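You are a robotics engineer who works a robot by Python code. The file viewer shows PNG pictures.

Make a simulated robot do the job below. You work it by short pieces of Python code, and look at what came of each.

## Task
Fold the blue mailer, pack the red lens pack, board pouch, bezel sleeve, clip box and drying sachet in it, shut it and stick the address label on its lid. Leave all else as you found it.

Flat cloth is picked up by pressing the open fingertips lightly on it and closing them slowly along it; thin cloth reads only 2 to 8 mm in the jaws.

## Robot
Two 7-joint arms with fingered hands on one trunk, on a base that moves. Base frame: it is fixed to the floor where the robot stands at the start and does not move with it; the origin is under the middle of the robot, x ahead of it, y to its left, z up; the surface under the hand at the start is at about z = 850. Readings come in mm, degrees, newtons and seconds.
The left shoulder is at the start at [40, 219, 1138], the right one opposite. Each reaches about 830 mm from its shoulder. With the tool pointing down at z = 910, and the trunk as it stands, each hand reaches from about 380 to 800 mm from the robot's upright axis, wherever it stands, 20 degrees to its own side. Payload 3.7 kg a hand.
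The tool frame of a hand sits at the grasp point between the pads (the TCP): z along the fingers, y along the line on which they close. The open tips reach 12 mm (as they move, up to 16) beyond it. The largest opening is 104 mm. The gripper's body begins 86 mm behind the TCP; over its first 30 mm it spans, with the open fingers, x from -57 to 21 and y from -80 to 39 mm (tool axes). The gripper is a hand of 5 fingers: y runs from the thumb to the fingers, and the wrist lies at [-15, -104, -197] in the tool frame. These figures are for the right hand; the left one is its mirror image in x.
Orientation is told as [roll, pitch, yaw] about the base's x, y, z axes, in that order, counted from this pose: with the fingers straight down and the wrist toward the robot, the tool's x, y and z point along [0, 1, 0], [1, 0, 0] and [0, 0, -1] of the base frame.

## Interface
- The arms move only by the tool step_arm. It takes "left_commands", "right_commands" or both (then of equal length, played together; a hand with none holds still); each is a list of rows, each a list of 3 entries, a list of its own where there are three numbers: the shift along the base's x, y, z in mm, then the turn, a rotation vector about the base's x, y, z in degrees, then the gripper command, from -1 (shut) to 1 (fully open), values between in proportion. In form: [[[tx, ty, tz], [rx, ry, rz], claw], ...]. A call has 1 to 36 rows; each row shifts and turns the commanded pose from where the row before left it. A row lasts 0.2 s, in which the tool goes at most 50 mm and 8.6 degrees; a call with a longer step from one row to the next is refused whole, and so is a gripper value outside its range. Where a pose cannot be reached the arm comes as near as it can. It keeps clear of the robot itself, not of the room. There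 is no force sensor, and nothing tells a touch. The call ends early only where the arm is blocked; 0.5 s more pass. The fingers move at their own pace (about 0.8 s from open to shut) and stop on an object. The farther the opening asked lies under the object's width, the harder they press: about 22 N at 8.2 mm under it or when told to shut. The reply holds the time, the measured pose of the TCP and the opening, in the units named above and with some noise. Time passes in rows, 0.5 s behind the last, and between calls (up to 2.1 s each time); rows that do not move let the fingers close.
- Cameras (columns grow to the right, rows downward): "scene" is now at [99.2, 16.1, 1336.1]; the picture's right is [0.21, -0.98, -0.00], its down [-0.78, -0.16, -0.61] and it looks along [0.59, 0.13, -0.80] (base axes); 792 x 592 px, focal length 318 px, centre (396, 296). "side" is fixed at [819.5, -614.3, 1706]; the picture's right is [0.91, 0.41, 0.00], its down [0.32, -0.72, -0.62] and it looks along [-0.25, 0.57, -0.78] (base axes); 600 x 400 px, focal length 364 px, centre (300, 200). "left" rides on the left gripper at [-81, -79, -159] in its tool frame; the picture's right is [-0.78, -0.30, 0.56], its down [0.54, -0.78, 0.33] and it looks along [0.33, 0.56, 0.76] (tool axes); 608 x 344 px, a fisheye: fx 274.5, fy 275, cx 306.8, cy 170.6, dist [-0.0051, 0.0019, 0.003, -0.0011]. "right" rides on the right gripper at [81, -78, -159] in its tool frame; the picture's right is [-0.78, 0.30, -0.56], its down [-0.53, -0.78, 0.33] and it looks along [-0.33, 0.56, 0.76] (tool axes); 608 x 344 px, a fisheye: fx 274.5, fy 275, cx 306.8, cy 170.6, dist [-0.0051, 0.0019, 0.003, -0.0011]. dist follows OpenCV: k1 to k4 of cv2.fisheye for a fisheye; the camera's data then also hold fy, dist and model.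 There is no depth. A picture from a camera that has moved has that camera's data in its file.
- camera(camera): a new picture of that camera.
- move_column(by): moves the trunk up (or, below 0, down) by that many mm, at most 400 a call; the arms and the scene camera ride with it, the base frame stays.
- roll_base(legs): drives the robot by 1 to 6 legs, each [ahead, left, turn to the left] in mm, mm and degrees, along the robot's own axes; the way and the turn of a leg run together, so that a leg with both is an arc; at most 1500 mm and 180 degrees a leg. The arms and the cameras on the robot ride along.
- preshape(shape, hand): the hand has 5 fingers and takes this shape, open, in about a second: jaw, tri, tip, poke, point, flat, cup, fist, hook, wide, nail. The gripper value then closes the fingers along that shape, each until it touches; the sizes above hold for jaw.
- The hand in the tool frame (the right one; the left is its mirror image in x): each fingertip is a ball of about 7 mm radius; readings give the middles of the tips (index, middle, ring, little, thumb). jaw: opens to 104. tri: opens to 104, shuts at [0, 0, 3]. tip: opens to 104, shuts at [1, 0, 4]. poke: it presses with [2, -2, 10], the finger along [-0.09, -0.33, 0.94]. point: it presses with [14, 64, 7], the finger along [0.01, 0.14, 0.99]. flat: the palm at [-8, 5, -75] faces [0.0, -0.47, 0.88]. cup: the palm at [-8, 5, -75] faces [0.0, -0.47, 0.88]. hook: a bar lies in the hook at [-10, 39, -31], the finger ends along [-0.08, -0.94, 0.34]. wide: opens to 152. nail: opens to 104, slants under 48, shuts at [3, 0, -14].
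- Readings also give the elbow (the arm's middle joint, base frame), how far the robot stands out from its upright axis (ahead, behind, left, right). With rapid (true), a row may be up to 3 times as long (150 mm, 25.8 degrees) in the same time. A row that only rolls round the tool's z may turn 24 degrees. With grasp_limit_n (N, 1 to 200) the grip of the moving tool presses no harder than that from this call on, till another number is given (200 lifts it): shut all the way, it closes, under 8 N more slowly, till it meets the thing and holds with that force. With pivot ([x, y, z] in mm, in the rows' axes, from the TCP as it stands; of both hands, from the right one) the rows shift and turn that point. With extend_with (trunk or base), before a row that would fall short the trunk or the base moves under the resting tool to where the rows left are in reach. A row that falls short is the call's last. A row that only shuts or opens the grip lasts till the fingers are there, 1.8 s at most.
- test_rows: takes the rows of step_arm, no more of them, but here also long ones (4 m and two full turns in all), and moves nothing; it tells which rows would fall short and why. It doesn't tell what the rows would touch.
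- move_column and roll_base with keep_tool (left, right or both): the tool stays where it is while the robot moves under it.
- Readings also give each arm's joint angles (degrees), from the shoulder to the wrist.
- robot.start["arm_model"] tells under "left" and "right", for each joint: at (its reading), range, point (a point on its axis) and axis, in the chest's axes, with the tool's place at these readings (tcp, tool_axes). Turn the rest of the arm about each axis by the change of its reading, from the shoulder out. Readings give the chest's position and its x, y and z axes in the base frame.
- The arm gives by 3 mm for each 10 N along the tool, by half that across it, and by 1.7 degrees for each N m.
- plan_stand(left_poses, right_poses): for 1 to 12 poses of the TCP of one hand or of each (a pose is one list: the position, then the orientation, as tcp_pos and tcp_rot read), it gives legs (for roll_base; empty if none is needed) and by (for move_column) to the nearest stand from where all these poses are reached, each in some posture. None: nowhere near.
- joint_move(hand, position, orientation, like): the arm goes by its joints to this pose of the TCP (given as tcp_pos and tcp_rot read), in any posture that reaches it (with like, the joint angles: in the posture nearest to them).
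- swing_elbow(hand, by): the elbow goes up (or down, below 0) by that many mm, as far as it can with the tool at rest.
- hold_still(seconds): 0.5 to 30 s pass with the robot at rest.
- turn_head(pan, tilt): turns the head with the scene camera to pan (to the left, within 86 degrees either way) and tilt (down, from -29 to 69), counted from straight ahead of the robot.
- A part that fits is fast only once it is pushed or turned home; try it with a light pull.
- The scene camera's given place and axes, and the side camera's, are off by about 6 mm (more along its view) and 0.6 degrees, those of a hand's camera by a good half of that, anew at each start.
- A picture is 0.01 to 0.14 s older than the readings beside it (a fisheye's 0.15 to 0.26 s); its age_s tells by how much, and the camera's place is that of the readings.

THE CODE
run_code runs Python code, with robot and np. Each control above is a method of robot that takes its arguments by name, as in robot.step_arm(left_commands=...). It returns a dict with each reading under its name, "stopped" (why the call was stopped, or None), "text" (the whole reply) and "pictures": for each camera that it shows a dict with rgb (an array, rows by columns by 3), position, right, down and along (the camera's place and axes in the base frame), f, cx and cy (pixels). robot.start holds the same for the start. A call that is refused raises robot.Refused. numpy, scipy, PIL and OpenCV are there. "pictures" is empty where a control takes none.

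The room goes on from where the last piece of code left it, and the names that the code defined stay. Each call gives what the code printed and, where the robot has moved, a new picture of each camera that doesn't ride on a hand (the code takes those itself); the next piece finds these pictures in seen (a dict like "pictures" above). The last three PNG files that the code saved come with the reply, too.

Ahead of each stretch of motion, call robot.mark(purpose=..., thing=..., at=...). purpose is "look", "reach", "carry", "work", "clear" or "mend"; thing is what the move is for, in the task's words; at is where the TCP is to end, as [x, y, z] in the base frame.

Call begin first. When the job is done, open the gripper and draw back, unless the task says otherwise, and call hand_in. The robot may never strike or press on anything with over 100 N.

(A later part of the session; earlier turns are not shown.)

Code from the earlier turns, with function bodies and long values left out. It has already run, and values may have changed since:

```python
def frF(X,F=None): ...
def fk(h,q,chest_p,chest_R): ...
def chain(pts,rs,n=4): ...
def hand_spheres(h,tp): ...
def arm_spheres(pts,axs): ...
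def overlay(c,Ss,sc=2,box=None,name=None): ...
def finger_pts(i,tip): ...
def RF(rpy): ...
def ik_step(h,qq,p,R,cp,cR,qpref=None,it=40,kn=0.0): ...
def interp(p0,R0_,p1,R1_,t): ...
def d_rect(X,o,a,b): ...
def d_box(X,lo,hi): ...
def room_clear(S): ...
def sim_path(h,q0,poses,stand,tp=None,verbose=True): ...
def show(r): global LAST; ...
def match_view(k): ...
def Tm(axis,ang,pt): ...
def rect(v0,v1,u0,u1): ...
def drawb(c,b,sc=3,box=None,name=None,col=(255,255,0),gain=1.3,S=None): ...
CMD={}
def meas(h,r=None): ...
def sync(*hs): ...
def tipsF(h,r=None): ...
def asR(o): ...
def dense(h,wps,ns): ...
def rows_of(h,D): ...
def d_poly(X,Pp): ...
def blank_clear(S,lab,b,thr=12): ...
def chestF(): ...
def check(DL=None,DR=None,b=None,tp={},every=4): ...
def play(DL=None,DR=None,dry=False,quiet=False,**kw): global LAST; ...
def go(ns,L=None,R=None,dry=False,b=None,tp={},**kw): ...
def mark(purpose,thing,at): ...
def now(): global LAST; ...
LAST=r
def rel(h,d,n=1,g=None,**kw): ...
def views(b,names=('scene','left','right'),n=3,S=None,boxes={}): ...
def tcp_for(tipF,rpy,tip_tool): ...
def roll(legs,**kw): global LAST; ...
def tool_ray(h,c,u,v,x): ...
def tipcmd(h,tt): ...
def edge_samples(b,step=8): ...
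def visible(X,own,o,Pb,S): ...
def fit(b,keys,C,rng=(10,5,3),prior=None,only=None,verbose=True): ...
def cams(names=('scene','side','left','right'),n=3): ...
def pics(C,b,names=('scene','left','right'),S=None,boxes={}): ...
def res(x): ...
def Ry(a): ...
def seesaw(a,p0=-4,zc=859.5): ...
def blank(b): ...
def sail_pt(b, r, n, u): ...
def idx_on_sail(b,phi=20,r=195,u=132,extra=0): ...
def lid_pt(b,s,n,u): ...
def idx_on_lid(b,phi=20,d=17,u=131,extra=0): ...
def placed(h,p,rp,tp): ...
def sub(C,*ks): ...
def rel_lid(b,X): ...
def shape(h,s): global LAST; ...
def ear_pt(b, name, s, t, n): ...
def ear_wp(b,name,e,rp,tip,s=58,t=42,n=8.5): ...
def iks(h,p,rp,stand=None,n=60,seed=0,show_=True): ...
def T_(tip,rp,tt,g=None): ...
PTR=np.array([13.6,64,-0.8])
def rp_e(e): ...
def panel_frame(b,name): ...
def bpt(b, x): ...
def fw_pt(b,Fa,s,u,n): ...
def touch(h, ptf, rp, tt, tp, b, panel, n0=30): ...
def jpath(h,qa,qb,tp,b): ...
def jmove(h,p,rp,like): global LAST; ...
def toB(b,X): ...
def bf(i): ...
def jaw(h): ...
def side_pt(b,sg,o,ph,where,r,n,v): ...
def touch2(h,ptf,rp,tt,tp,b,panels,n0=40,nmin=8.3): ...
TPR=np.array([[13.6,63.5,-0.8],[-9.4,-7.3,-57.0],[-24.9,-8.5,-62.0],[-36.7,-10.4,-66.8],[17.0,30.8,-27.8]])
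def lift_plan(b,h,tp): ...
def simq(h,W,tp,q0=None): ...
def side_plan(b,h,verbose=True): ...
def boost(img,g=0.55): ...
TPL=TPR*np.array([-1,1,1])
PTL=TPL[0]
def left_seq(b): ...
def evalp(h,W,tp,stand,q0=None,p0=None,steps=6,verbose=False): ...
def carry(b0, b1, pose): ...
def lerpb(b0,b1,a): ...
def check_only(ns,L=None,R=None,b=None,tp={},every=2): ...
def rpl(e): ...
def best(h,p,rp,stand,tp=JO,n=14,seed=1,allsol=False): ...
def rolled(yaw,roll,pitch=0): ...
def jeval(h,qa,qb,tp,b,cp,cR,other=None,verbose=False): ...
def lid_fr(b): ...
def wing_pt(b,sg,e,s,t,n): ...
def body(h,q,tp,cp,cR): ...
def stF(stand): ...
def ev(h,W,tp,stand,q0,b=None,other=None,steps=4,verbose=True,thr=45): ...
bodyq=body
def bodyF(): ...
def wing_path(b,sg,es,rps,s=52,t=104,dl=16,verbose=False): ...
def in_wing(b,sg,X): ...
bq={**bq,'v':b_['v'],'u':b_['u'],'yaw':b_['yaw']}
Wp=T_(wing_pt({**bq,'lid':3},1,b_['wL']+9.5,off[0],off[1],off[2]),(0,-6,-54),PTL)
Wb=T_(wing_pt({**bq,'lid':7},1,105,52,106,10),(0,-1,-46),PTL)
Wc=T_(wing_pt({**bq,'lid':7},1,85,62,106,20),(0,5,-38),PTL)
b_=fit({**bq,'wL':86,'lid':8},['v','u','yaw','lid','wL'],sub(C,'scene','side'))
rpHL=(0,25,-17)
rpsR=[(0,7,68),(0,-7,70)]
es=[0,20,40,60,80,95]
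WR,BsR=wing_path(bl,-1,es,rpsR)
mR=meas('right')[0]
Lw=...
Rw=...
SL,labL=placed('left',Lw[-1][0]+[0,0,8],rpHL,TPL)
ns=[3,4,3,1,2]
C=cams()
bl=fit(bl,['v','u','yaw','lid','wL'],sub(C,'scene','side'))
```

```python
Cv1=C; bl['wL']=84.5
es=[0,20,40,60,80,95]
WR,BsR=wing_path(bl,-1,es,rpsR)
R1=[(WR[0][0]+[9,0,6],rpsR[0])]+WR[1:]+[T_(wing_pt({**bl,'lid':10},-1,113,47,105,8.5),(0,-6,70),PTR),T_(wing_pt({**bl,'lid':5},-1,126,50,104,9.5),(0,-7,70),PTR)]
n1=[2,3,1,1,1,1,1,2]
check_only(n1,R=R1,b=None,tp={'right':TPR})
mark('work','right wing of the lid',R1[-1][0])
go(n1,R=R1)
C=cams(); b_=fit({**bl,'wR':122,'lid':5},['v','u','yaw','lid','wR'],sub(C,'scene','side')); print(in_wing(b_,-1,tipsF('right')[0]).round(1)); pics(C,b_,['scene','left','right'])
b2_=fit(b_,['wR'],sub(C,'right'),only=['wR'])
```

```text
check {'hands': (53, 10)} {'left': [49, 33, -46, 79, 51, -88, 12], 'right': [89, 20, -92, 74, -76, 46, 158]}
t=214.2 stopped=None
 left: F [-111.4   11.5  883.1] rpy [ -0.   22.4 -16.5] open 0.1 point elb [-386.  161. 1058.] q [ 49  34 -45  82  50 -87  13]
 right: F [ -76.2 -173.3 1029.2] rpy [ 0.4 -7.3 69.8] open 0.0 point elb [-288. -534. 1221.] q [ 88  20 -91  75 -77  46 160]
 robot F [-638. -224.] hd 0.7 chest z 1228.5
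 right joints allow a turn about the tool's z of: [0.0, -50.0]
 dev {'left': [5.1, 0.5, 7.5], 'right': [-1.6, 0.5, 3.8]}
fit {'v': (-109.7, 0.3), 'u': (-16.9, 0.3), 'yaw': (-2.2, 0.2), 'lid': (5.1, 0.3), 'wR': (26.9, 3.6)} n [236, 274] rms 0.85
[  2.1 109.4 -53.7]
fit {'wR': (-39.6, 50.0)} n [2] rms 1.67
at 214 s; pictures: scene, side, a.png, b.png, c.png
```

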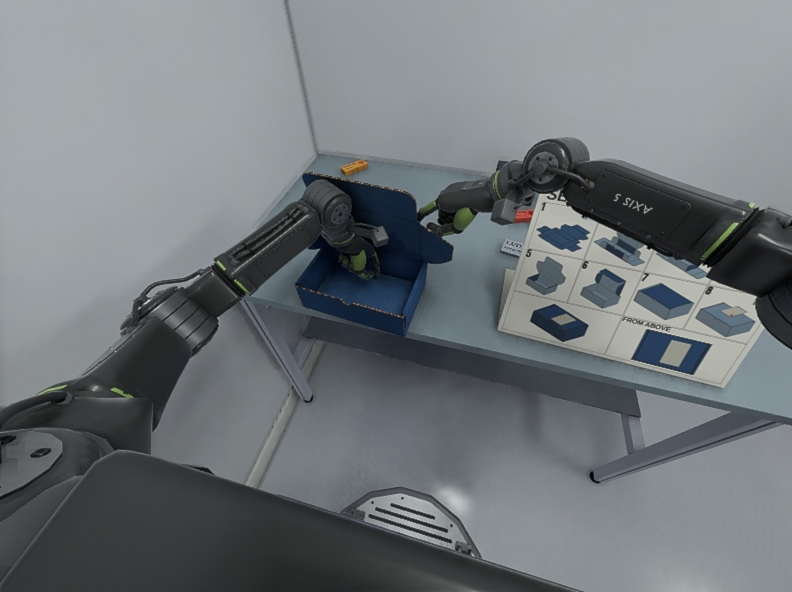

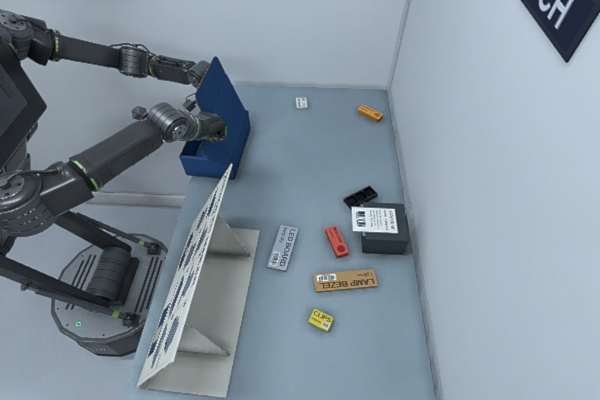

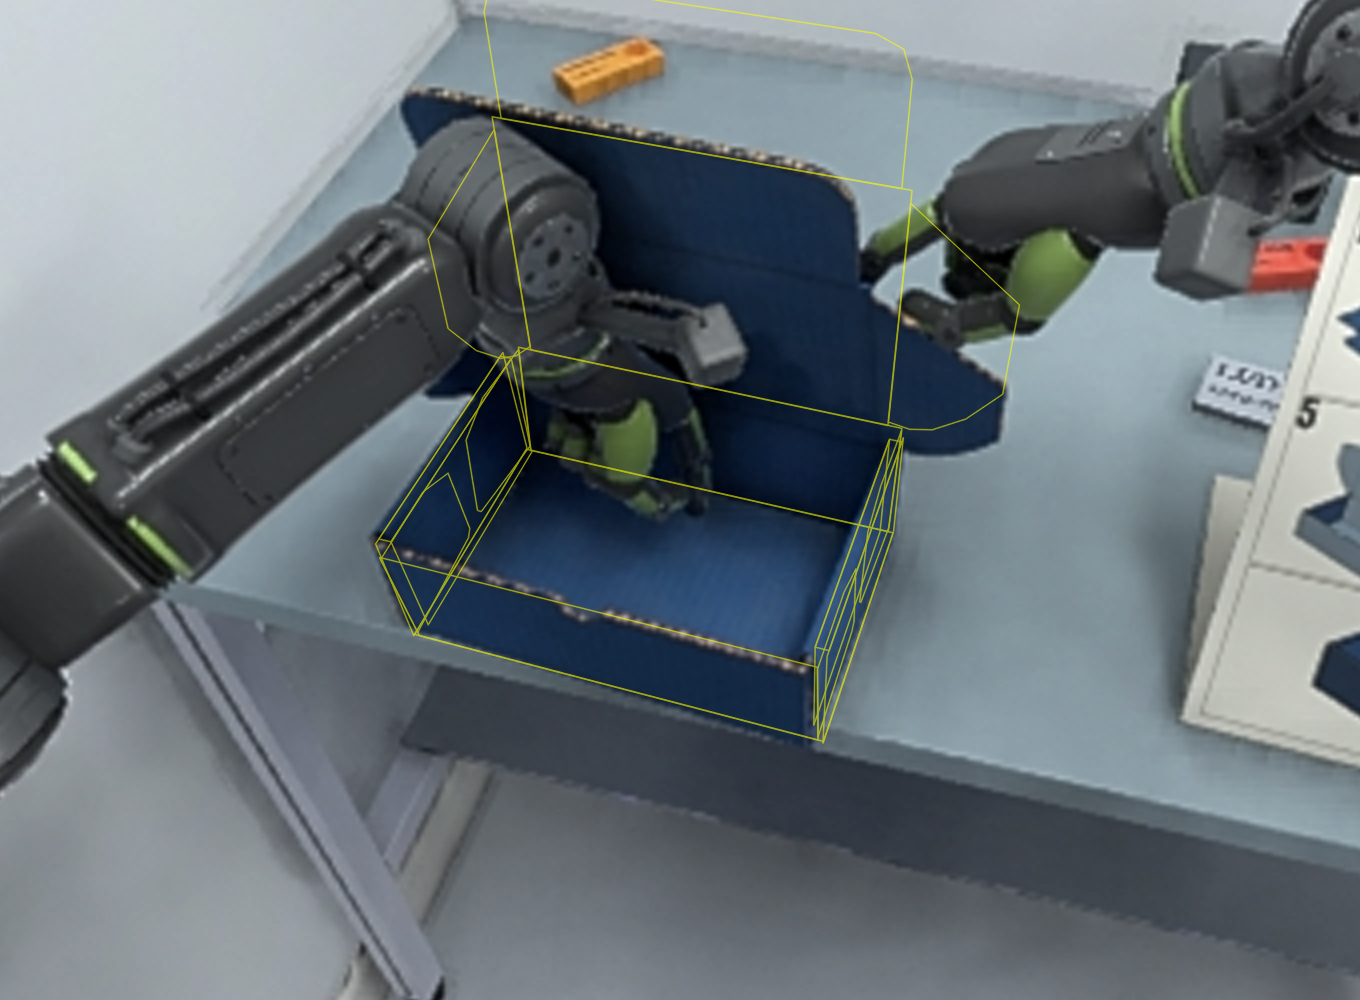

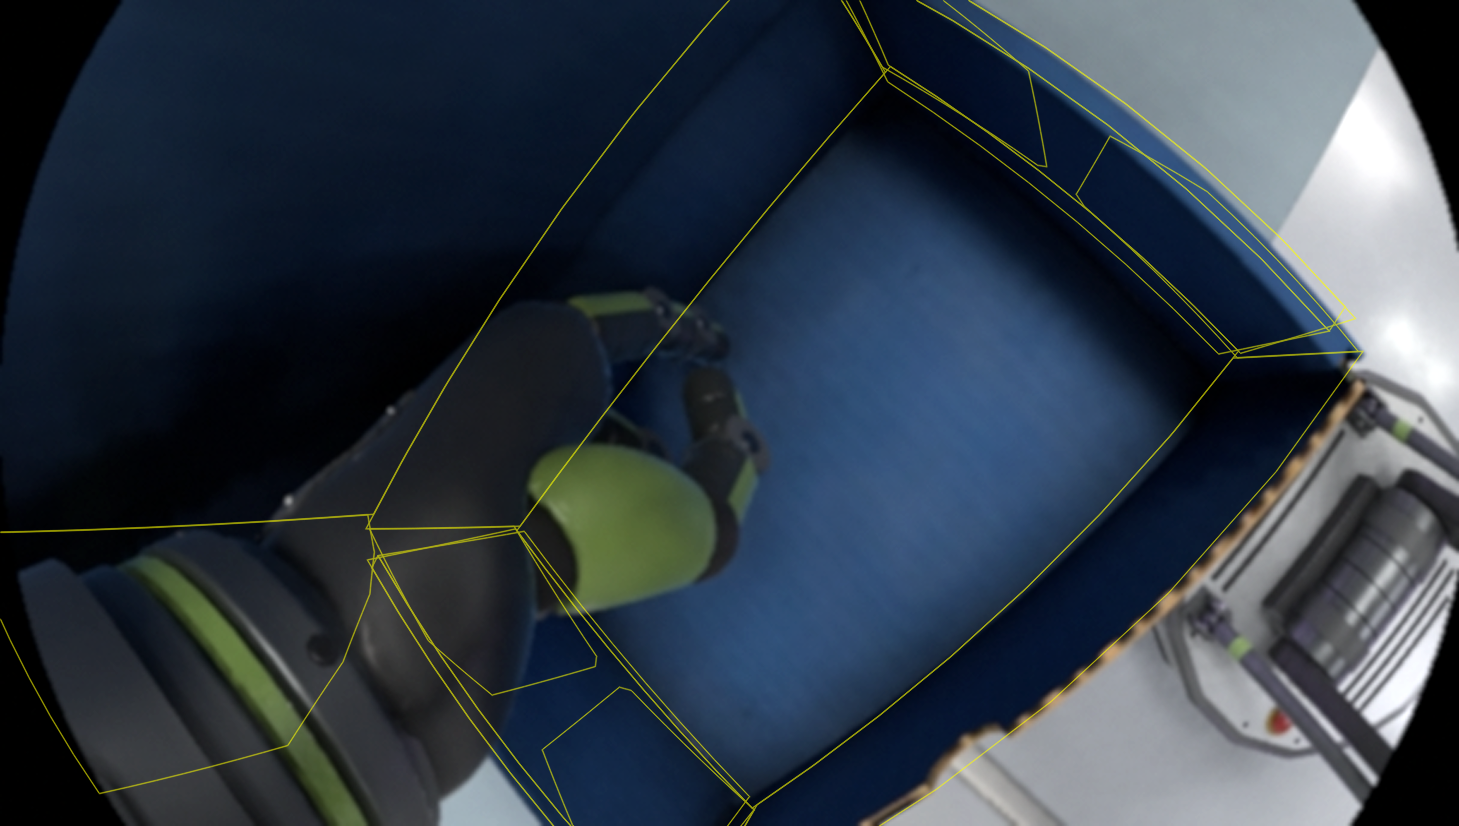

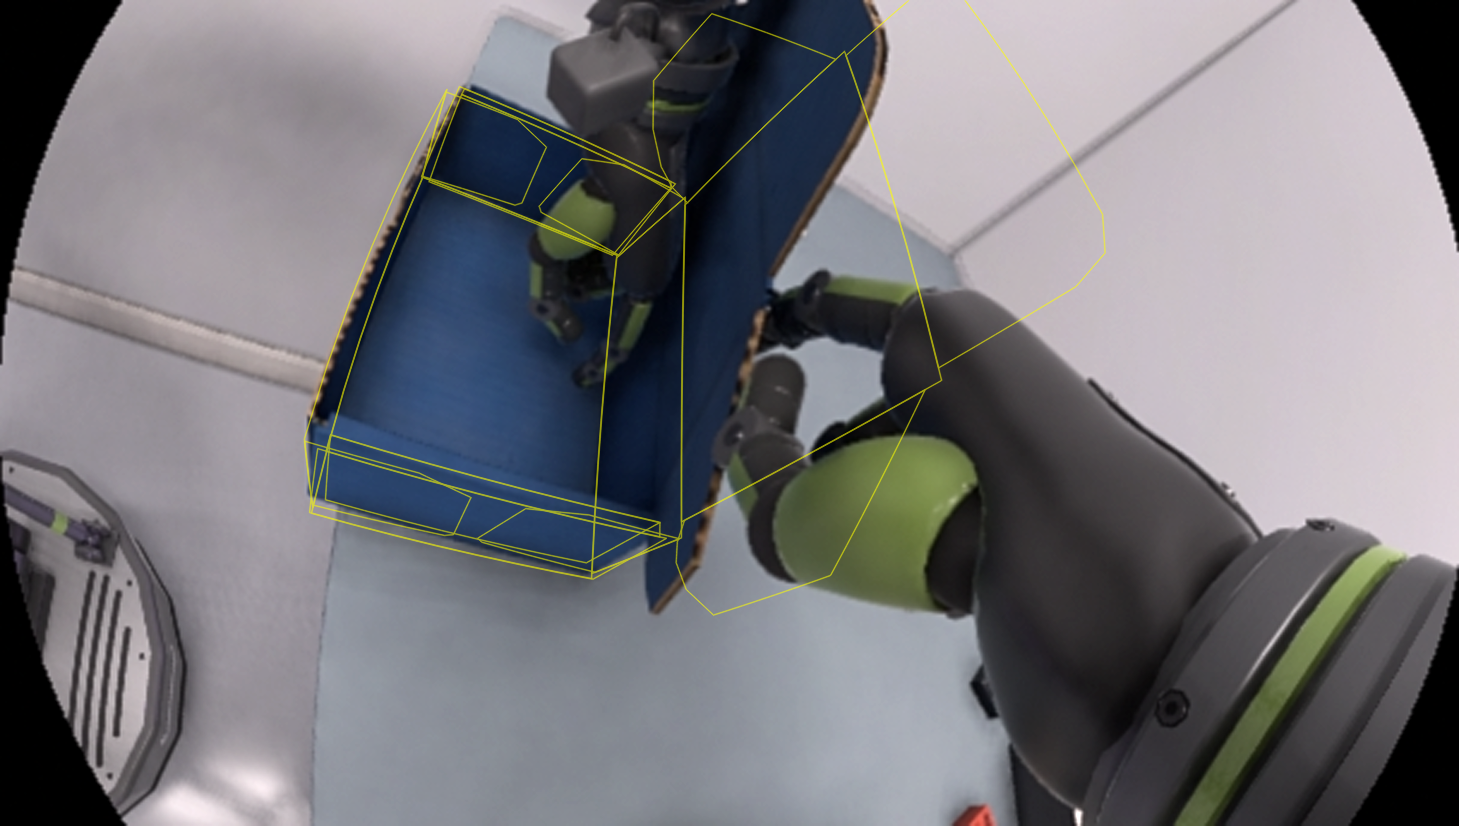

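```python
b_=fit({**bl,'v':-110,'u':-14,'yaw':-4,'wR':12,'lid':35},['v','u','yaw','lid','wR','B','tuck'],sub(C,'scene','side'),rng=(14,10,5,3))
b2_=fit(b_,['v','u','yaw','lid','wR','B','tuck'],C)
print(in_wing(b_,-1,tipsF('right')[0]).round(1),in_wing(b_,-1,tipsF('right')[4]).round(1),toB(b_,tipsF('left')[0]).round(1)); pics(C,b_,['scene','side','right'])
cp,cR=chestF()
for h in ('left','right'):
    p,R=meas(h); S,lab=placed(h,p,R,LAST[h+'_fingertips']); print(h,blank_clear(S,lab,b_,15))
```

```text
fit {'v': (-110.6, 0.3), 'u': (-15.3, 0.2), 'yaw': (-3.6, 0.2), 'lid': (40.8, 1.2), 'wR': (19.8, 1.3), 'B': (74.4, 0.7), 'tuck': (-10.0, 2.3)} n [235, 318] rms 0.74
fit {'v': (-109.2, 0.2), 'u': (-14.3, 0.1), 'yaw': (-2.8, 0.1), 'lid': (39.8, 0.7), 'wR': (20.0, 0.7), 'B': (75.0, 0.4), 'tuck': (-7.3, 1.5)} n [224, 321, 80, 190] rms 1.03
[-21.7 124.3  -4.5] [ 13.9 147.3   7.3] [55.4  0.1  8.4]
left {'base': (0, 'f0'), 'B': (14, 'f0'), 'lid': (-1, 'wrist'), 'tuck': (-11, 'wrist')}
right {'lid': (-5, 'f0'), 'tuck': (2, 'f0'), 'wR': (4, 'f4')}
at 214 s; pictures: a.png, b.png, c.png
```

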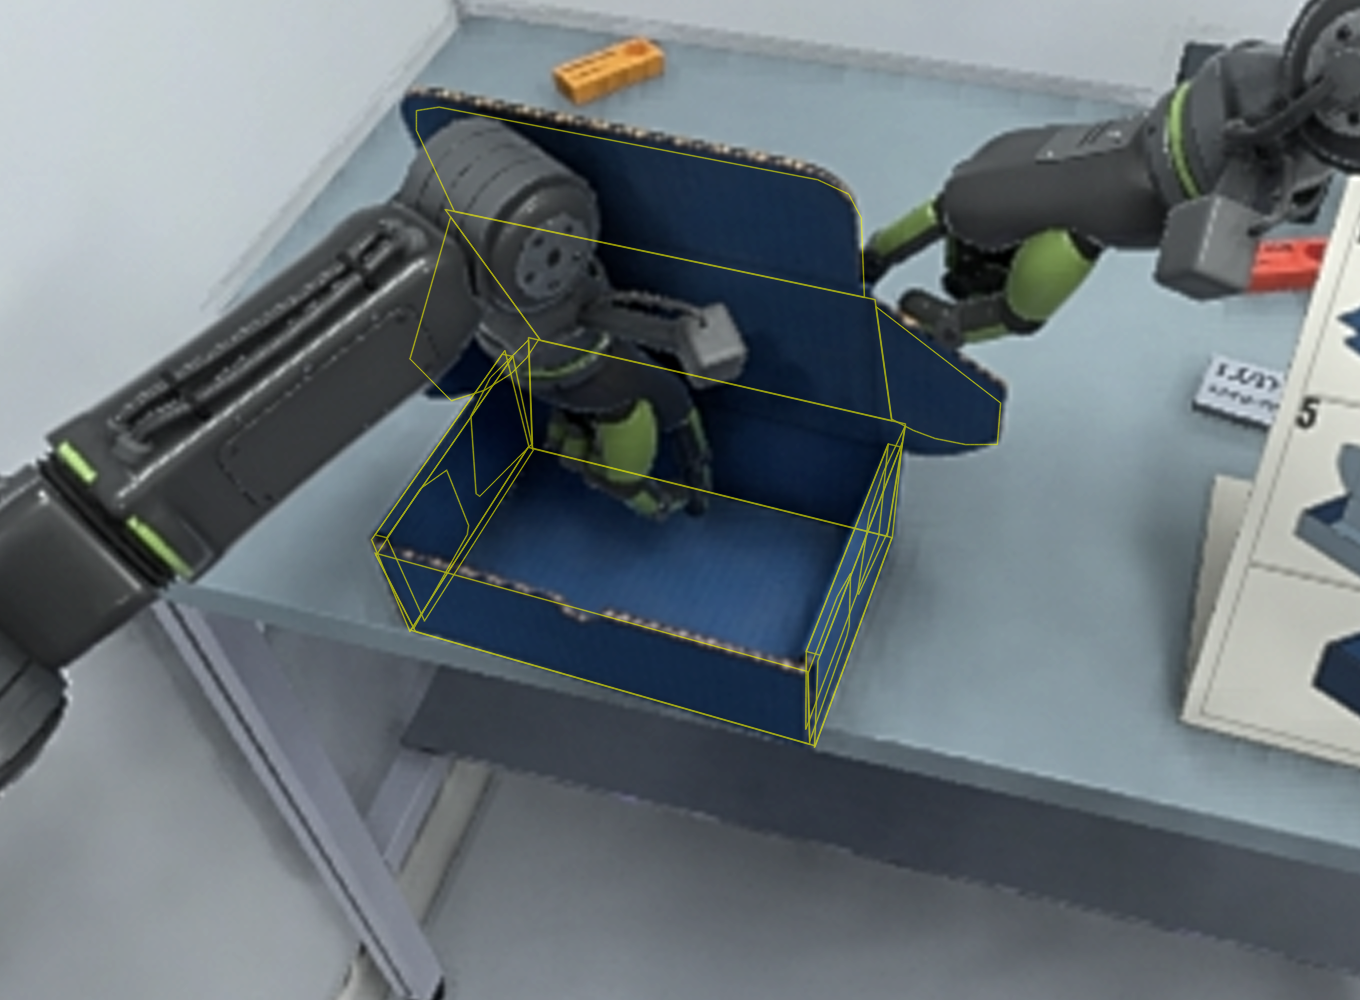

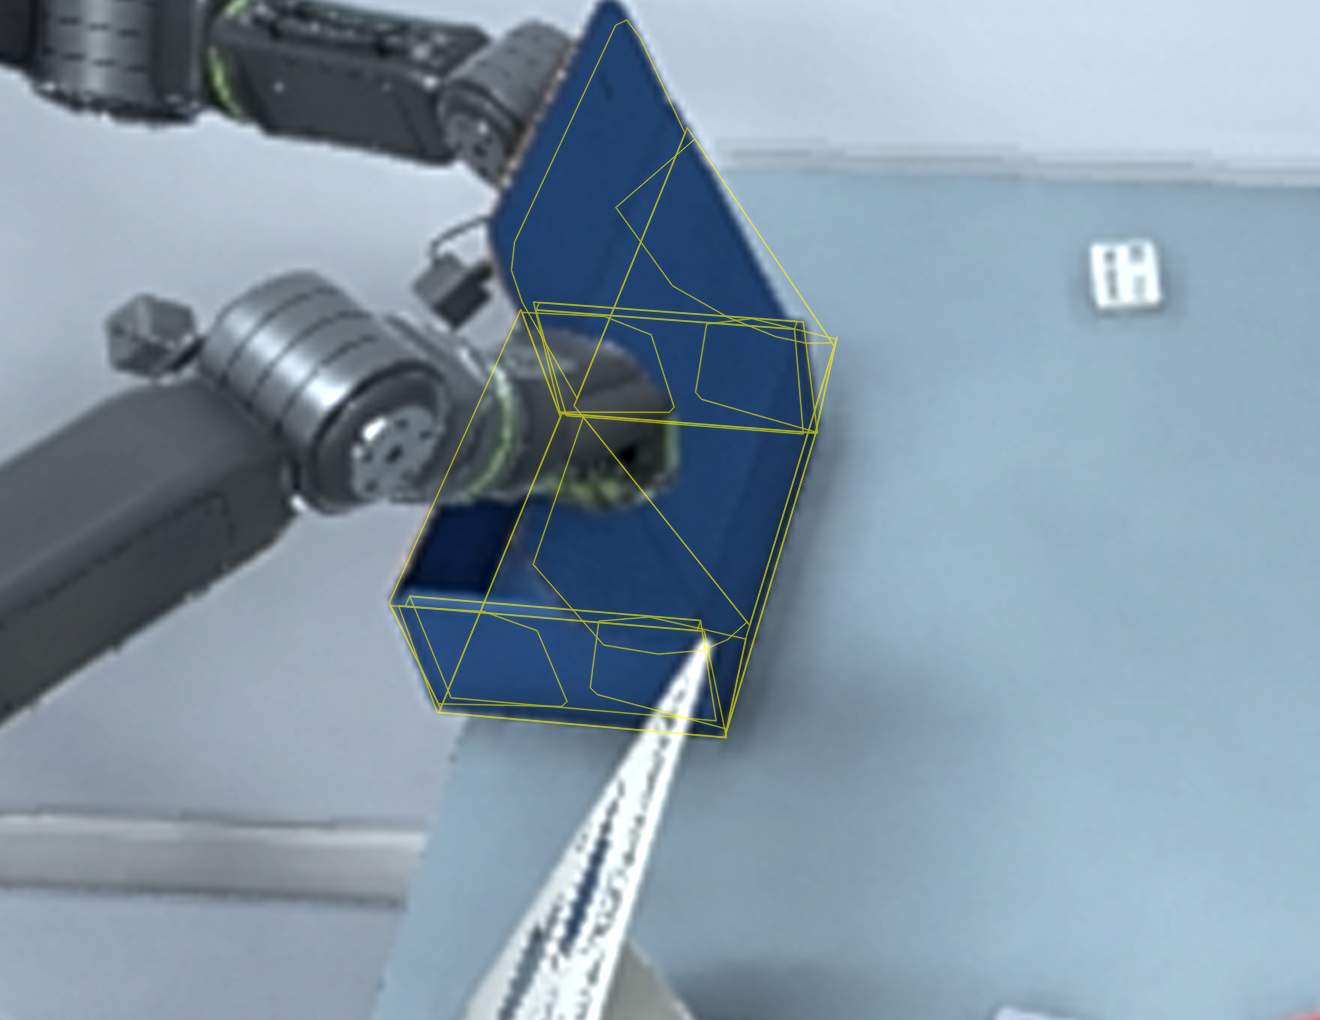

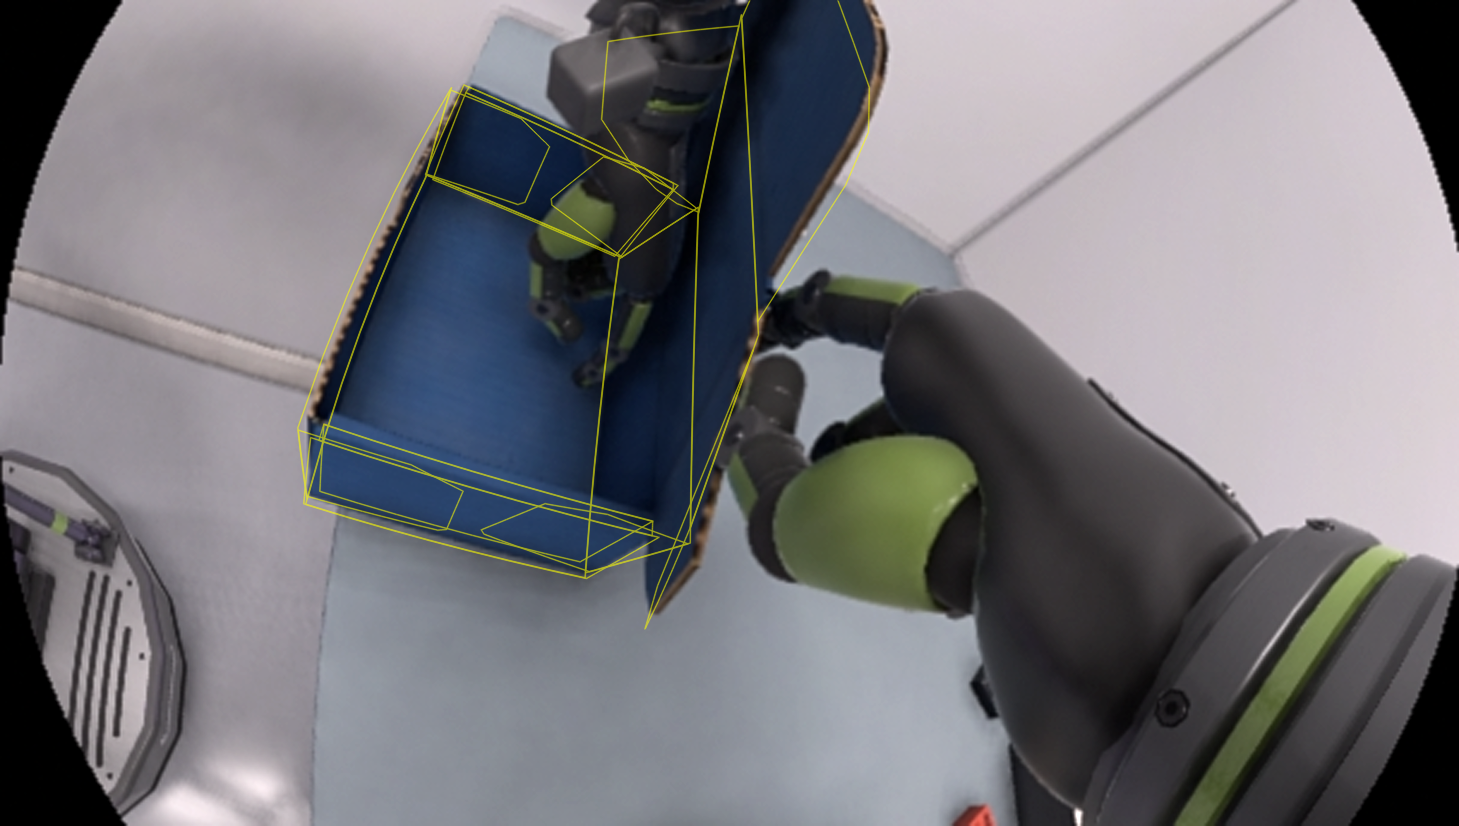

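```python
b_=fit({**bl,'v':-110,'u':-14,'yaw':-4,'wR':18,'lid':17,'B':92,'tuck':0},['v','u','yaw','lid','wR','B'],sub(C,'scene','side'),rng=(8,5,3))
b2_=fit(b_,['v','u','yaw','lid','wR','B'],C,rng=(5,3))
print(in_wing(b_,-1,tipsF('right')[0]).round(1),in_wing(b_,-1,tipsF('right')[4]).round(1),toB(b_,tipsF('left')[0]).round(1)); pics(C,b_,['scene','side','right'])
for h in ('left','right'):
    p,R=meas(h); S,lab=placed(h,p,R,LAST[h+'_fingertips']); print(h,blank_clear(S,lab,b_,15))
print(LAST['right_fingertips'],LAST['left_fingertips'])
```

```text
fit {'v': (-110.9, 0.3), 'u': (-14.7, 0.2), 'yaw': (-4.4, 0.1), 'lid': (20.5, 0.8), 'wR': (15.0, 1.0), 'B': (88.3, 0.6)} n [240, 274] rms 0.4
fit {'v': (-109.1, 0.2), 'u': (-14.3, 0.1), 'yaw': (-3.4, 0.1), 'lid': (19.7, 0.7), 'wR': (14.9, 0.5), 'B': (89.4, 0.5)} n [224, 278, 76, 173] rms 0.83
[-23.1 114.8   1.3] [ 13.9 137.3   8.2] [55.7  0.3  8.4]
left {'base': (0, 'f0'), 'B': (5, 'f0'), 'lid': (-2, 'wrist'), 'tuck': (-14, 'wrist')}
right {'lid': (-1, 'f0'), 'tuck': (6, 'f0'), 'wR': (-1, 'f4')}
[[16.9, 67.2, -1.6], [-10.3, -7.1, -58.1], [-24.7, -10.8, -61.2], [-36.9, -9.6, -67.4], [16.5, 31.2, -26.8]] [[-13.0, 66.4, -2.3], [9.4, -6.8, -57.2], [25.3, -10.6, -62.1], [36.5, -10.5, -67.5], [-16.8, 30.9, -27.5]]
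at 214 s; pictures: a.png, b.png, c.png
```

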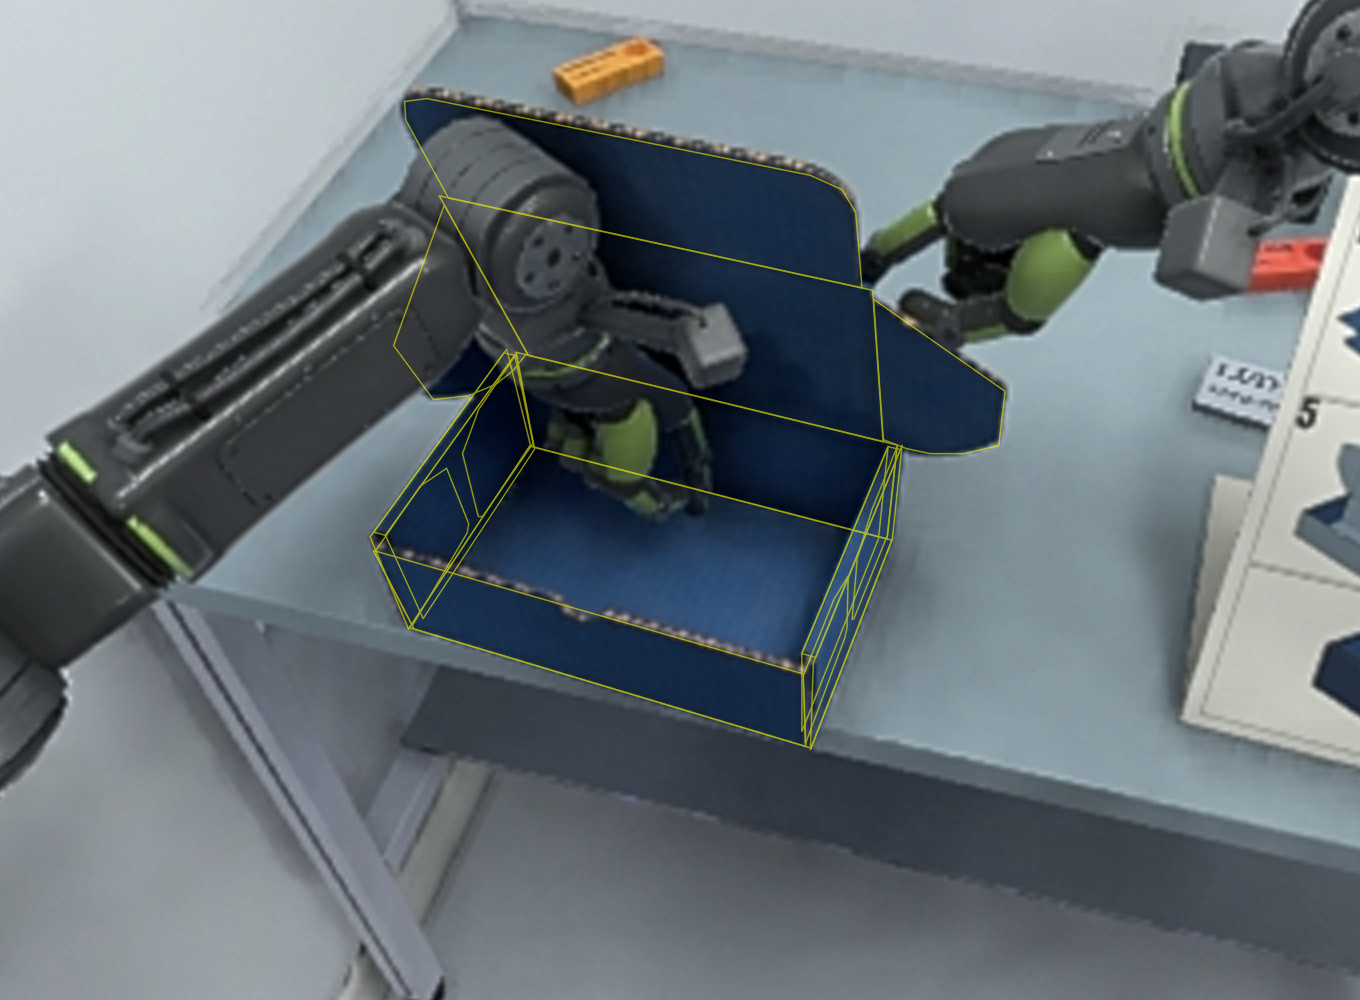

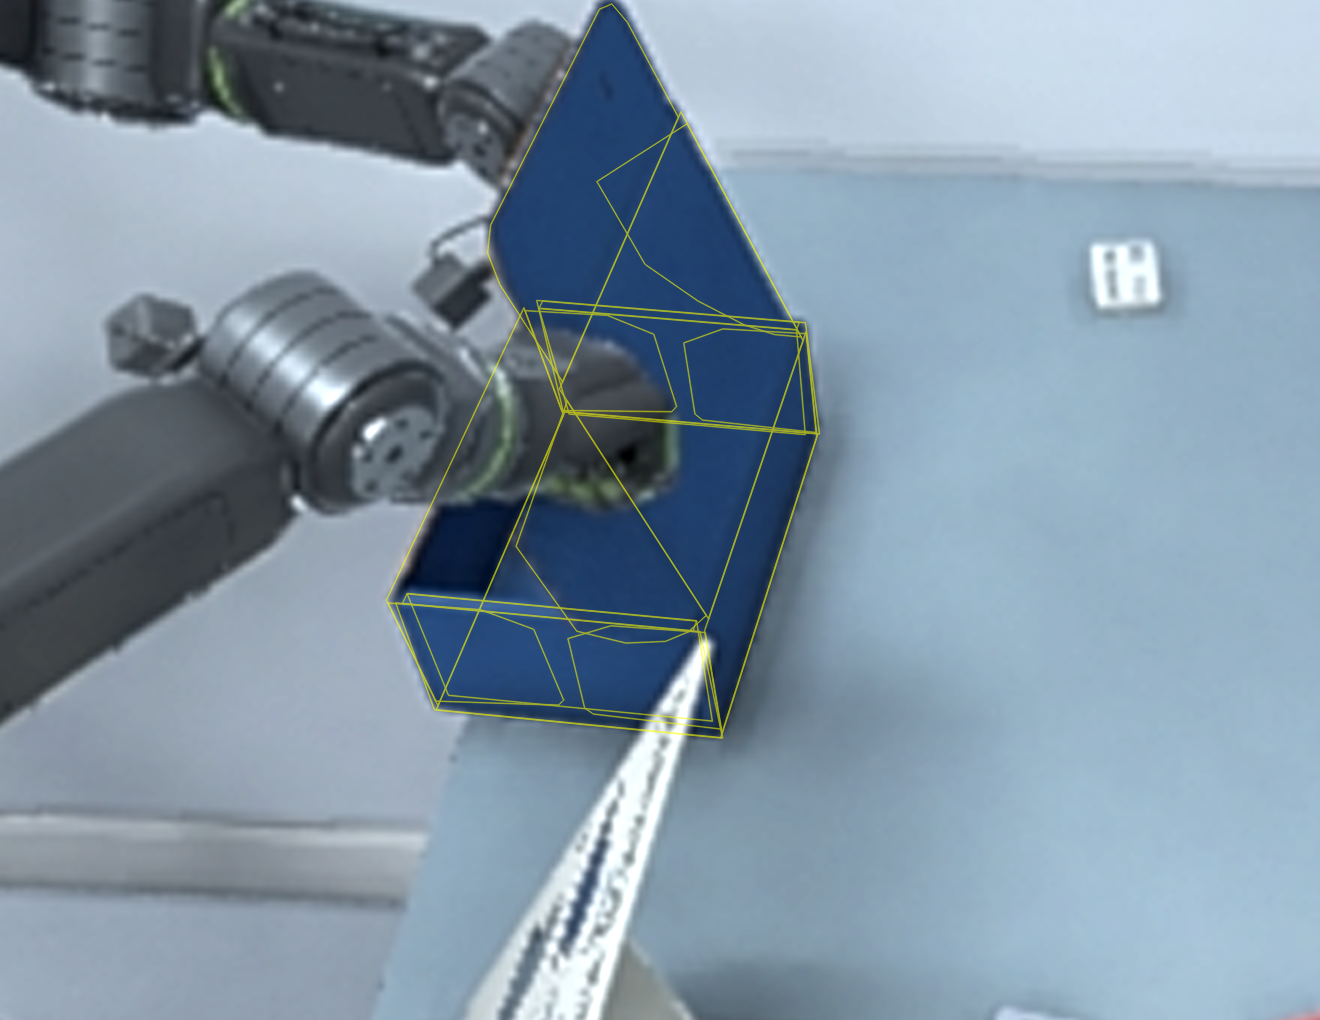

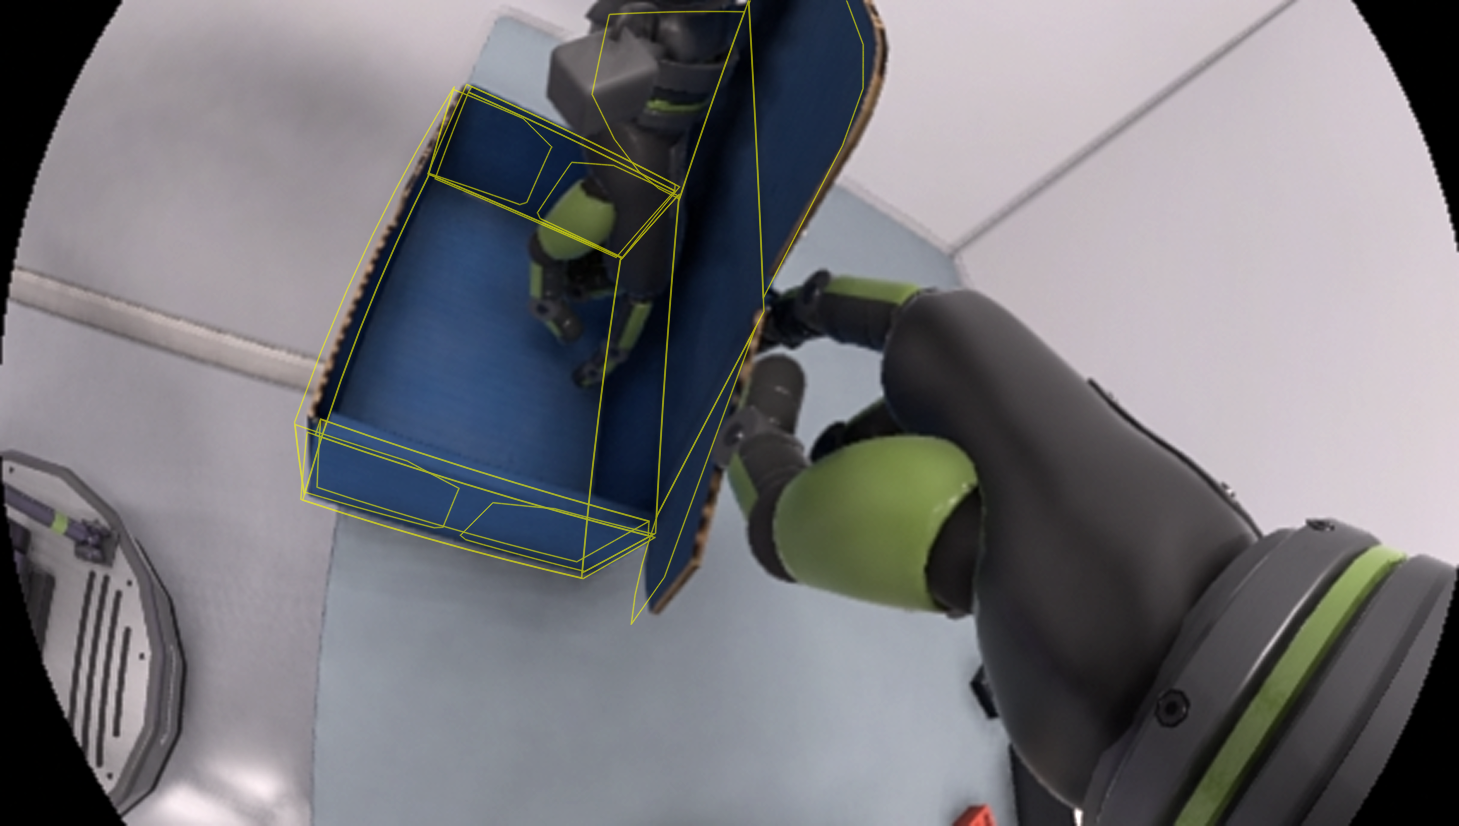

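```python
bt=dict(b_)
def bf(f,**k): return {**bt,'B':82+(bt['B']-82)*min(1,f*1.5),'lid':4+(bt['lid']-4)*f,**k}
def wpR(e,f,s,t,rp,nmin=8.3):
    bb=bf(f,wR=e); p,n,l=touch2('right',lambda n:wing_pt(bb,-1,e,s,t,n),rp,PTR,TPR,bb,['wR','lid','tuck'],n0=45,nmin=nmin)
    print('  e',e,'n',n,l,'tip',toB(bt,p+asR(rp)@PTR).round()); return (p,rp),bb
WB=[wpR(0,0.62,10,104,(0,-4,76)),wpR(0,0.55,52,92,(0,0,80)),wpR(22,1,55,88,(0,-1,77)),wpR(45,1,54,88,(0,-3,74)),wpR(63,0.95,52,88,(0,-5,72)),wpR(80,0.62,50,88,(0,-6,71)),wpR(95,0.35,49,88,(0,-7,70))]
R1=[w[0] for w in WB]; n1=[2,2,2,2,1,1,1]
idx=np.repeat(np.arange(len(n1)),n1)
cp,cR=chestF(); Snow=(cp[0],cp[1],0.7,cp[2])
ev('right',R1,TPR,Snow,LAST['right_joint angles'],[w[1] for w in WB],bodyq('left',LAST['left_joint angles'],TPL,cp,cR)[0],thr=25)
go(n1,R=R1,dry=True,tp={'right':TPR})
```

```text
e 0 n 11.5 f4 tip [  69. -119.  181.]
  e 0 n 8.5 f0 tip [  72. -161.  169.]
  e 22 n 8.5 f0 tip [  38. -163.  156.]
  e 45 n 8.5 f0 tip [  20. -153.  150.]
  e 63 n 8.5 f0 tip [  11. -140.  148.]
  e 80 n 8.5 f0 tip [  14. -126.  153.]
  e 95 n 8.5 f0 tip [  26. -113.  160.]
  [ -54 -204 1027] [ 0 -4 76] q [ 85  18 -84  63 -73  58 143] elb [-287 -517 1207]  {'lid': (7, 'f0'), 'tuck': (23, 'f0'), 'wR': (0, 'f4')}
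  [ -49 -246 1020] [ 0  0 80] q [ 85  20 -83  60 -71  64 135] elb [-289 -525 1208]  {'board': 36, 'wR': (0, 'f0')}
  [ -86 -246 1006] [ 0 -1 77] q [ 84  27 -86  76 -75  57 146] elb [-302 -563 1202]  {'board': 41, 'wR': (0, 'f0')}
  [-107 -234  997] [ 0 -3 74] q [ 84  30 -88  84 -79  51 155] elb [-309 -577 1200]  {'wR': (0, 'f0')}
  [-117 -220  993] [ 0 -5 72] q [ 84  30 -91  88 -82  46 161] elb [-309 -579 1202]  {'wR': (0, 'f0')}
  [-114 -206  997] [ 0 -6 71] q [ 86  28 -92  87 -82  44 164] elb [-305 -571 1207]  {'wR': (0, 'f0')}
  [-103 -194 1003] [ 0 -7 70] q [ 86  26 -92  84 -82  43 164] elb [-300 -559 1208]  {'wR': (0, 'f0')}
 check {'rboard': (36, 3), 'hands': (53, 10)} {'left': [49, 33, -46, 80, 51, -88, 12], 'right': [84, 26, -89, 84, -84, 45, 164]}
 max step {'right_commands': (26, np.float64(3.4))}
 test: ['every row is in reach']
at 214 s; pictures: scene, side
```

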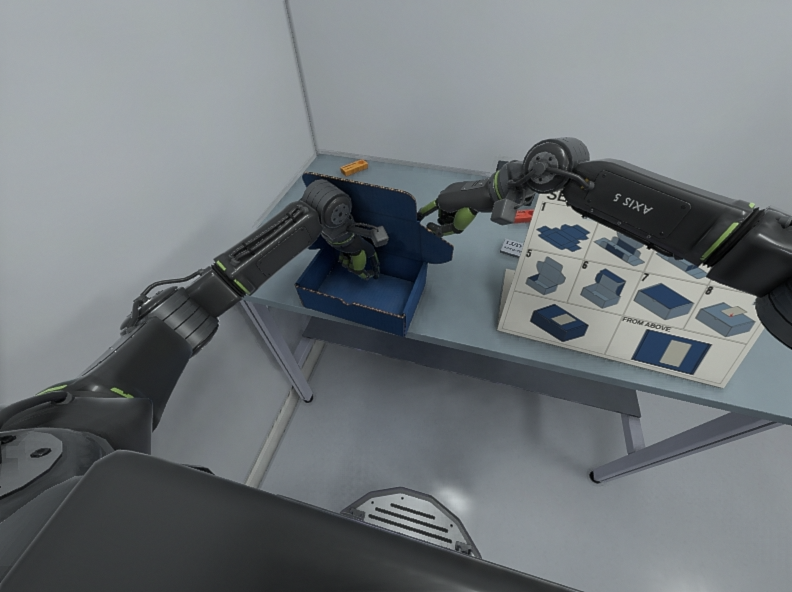

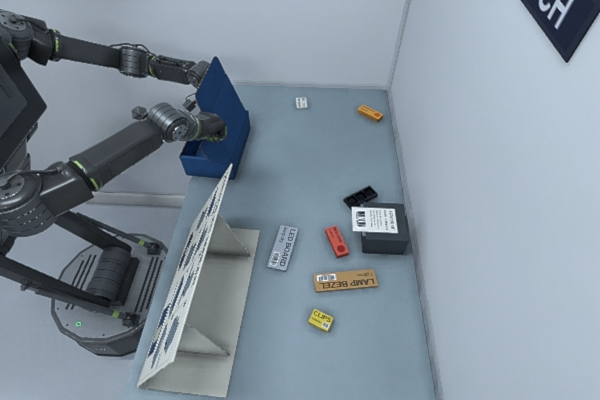

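```python
WB=[wpR(0,0.62,10,104,(0,-4,76)),wpR(0,0.55,52,92,(0,0,80)),wpR(22,1,56,88,(0,-1,78)),wpR(45,0.92,55,88,(0,-3,77)),wpR(63,0.8,54,88,(0,-5,76)),wpR(80,0.6,52,88,(0,-6,76))]
R1=[w[0] for w in WB]; n1=[2,2,2,2,1,1]
mark('mend','right wing of the lid',R1[-1][0])
go(n1,R=R1)
C=cams(); b_=fit(WB[-1][1],['v','u','yaw','lid','wR','B'],sub(C,'scene','side'),rng=(8,5,3)); print(in_wing(b_,-1,tipsF('right')[0]).round(1)); pics(C,b_,['scene','side','right'])
```

```text
e 0 n 11.5 f4 tip [  69. -119.  181.]
  e 0 n 8.5 f0 tip [  72. -161.  169.]
  e 22 n 8.5 f0 tip [  38. -164.  156.]
  e 45 n 8.5 f0 tip [  21. -154.  151.]
  e 63 n 8.5 f0 tip [  13. -141.  150.]
  e 80 n 8.5 f0 tip [  13. -126.  153.]
t=216.7 stopped=None
 left: F [-110.7    9.7  884.1] rpy [ -0.4  22.3 -17.1] open 96.3 point elb [-390.  160. 1063.] q [ 49  34 -44  82  51 -87  13]
 right: F [-111.4 -208.2  998.4] rpy [ 0.1 -6.  75.6] open 96.0 point elb [-304. -567. 1202.] q [ 85  27 -90  84 -77  46 154]
 robot F [-638. -224.] hd 0.6 chest z 1227.8
 right joints allow a turn about the tool's z of: [10.0, -80.0]
 dev {'left': [5.8, -1.2, 8.5], 'right': [-1.8, -1.5, 1.2]}
fit {'v': (-114.6, 0.4), 'u': (-14.3, 0.3), 'yaw': (-4.1, 0.2), 'lid': (18.9, 1.2), 'wR': (78.1, 0.9), 'B': (82.1, 0.9)} n [239, 324] rms 0.94
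[61.6 88.3 10.3]
at 217 s; pictures: scene, side, a.png, b.png, c.png
```

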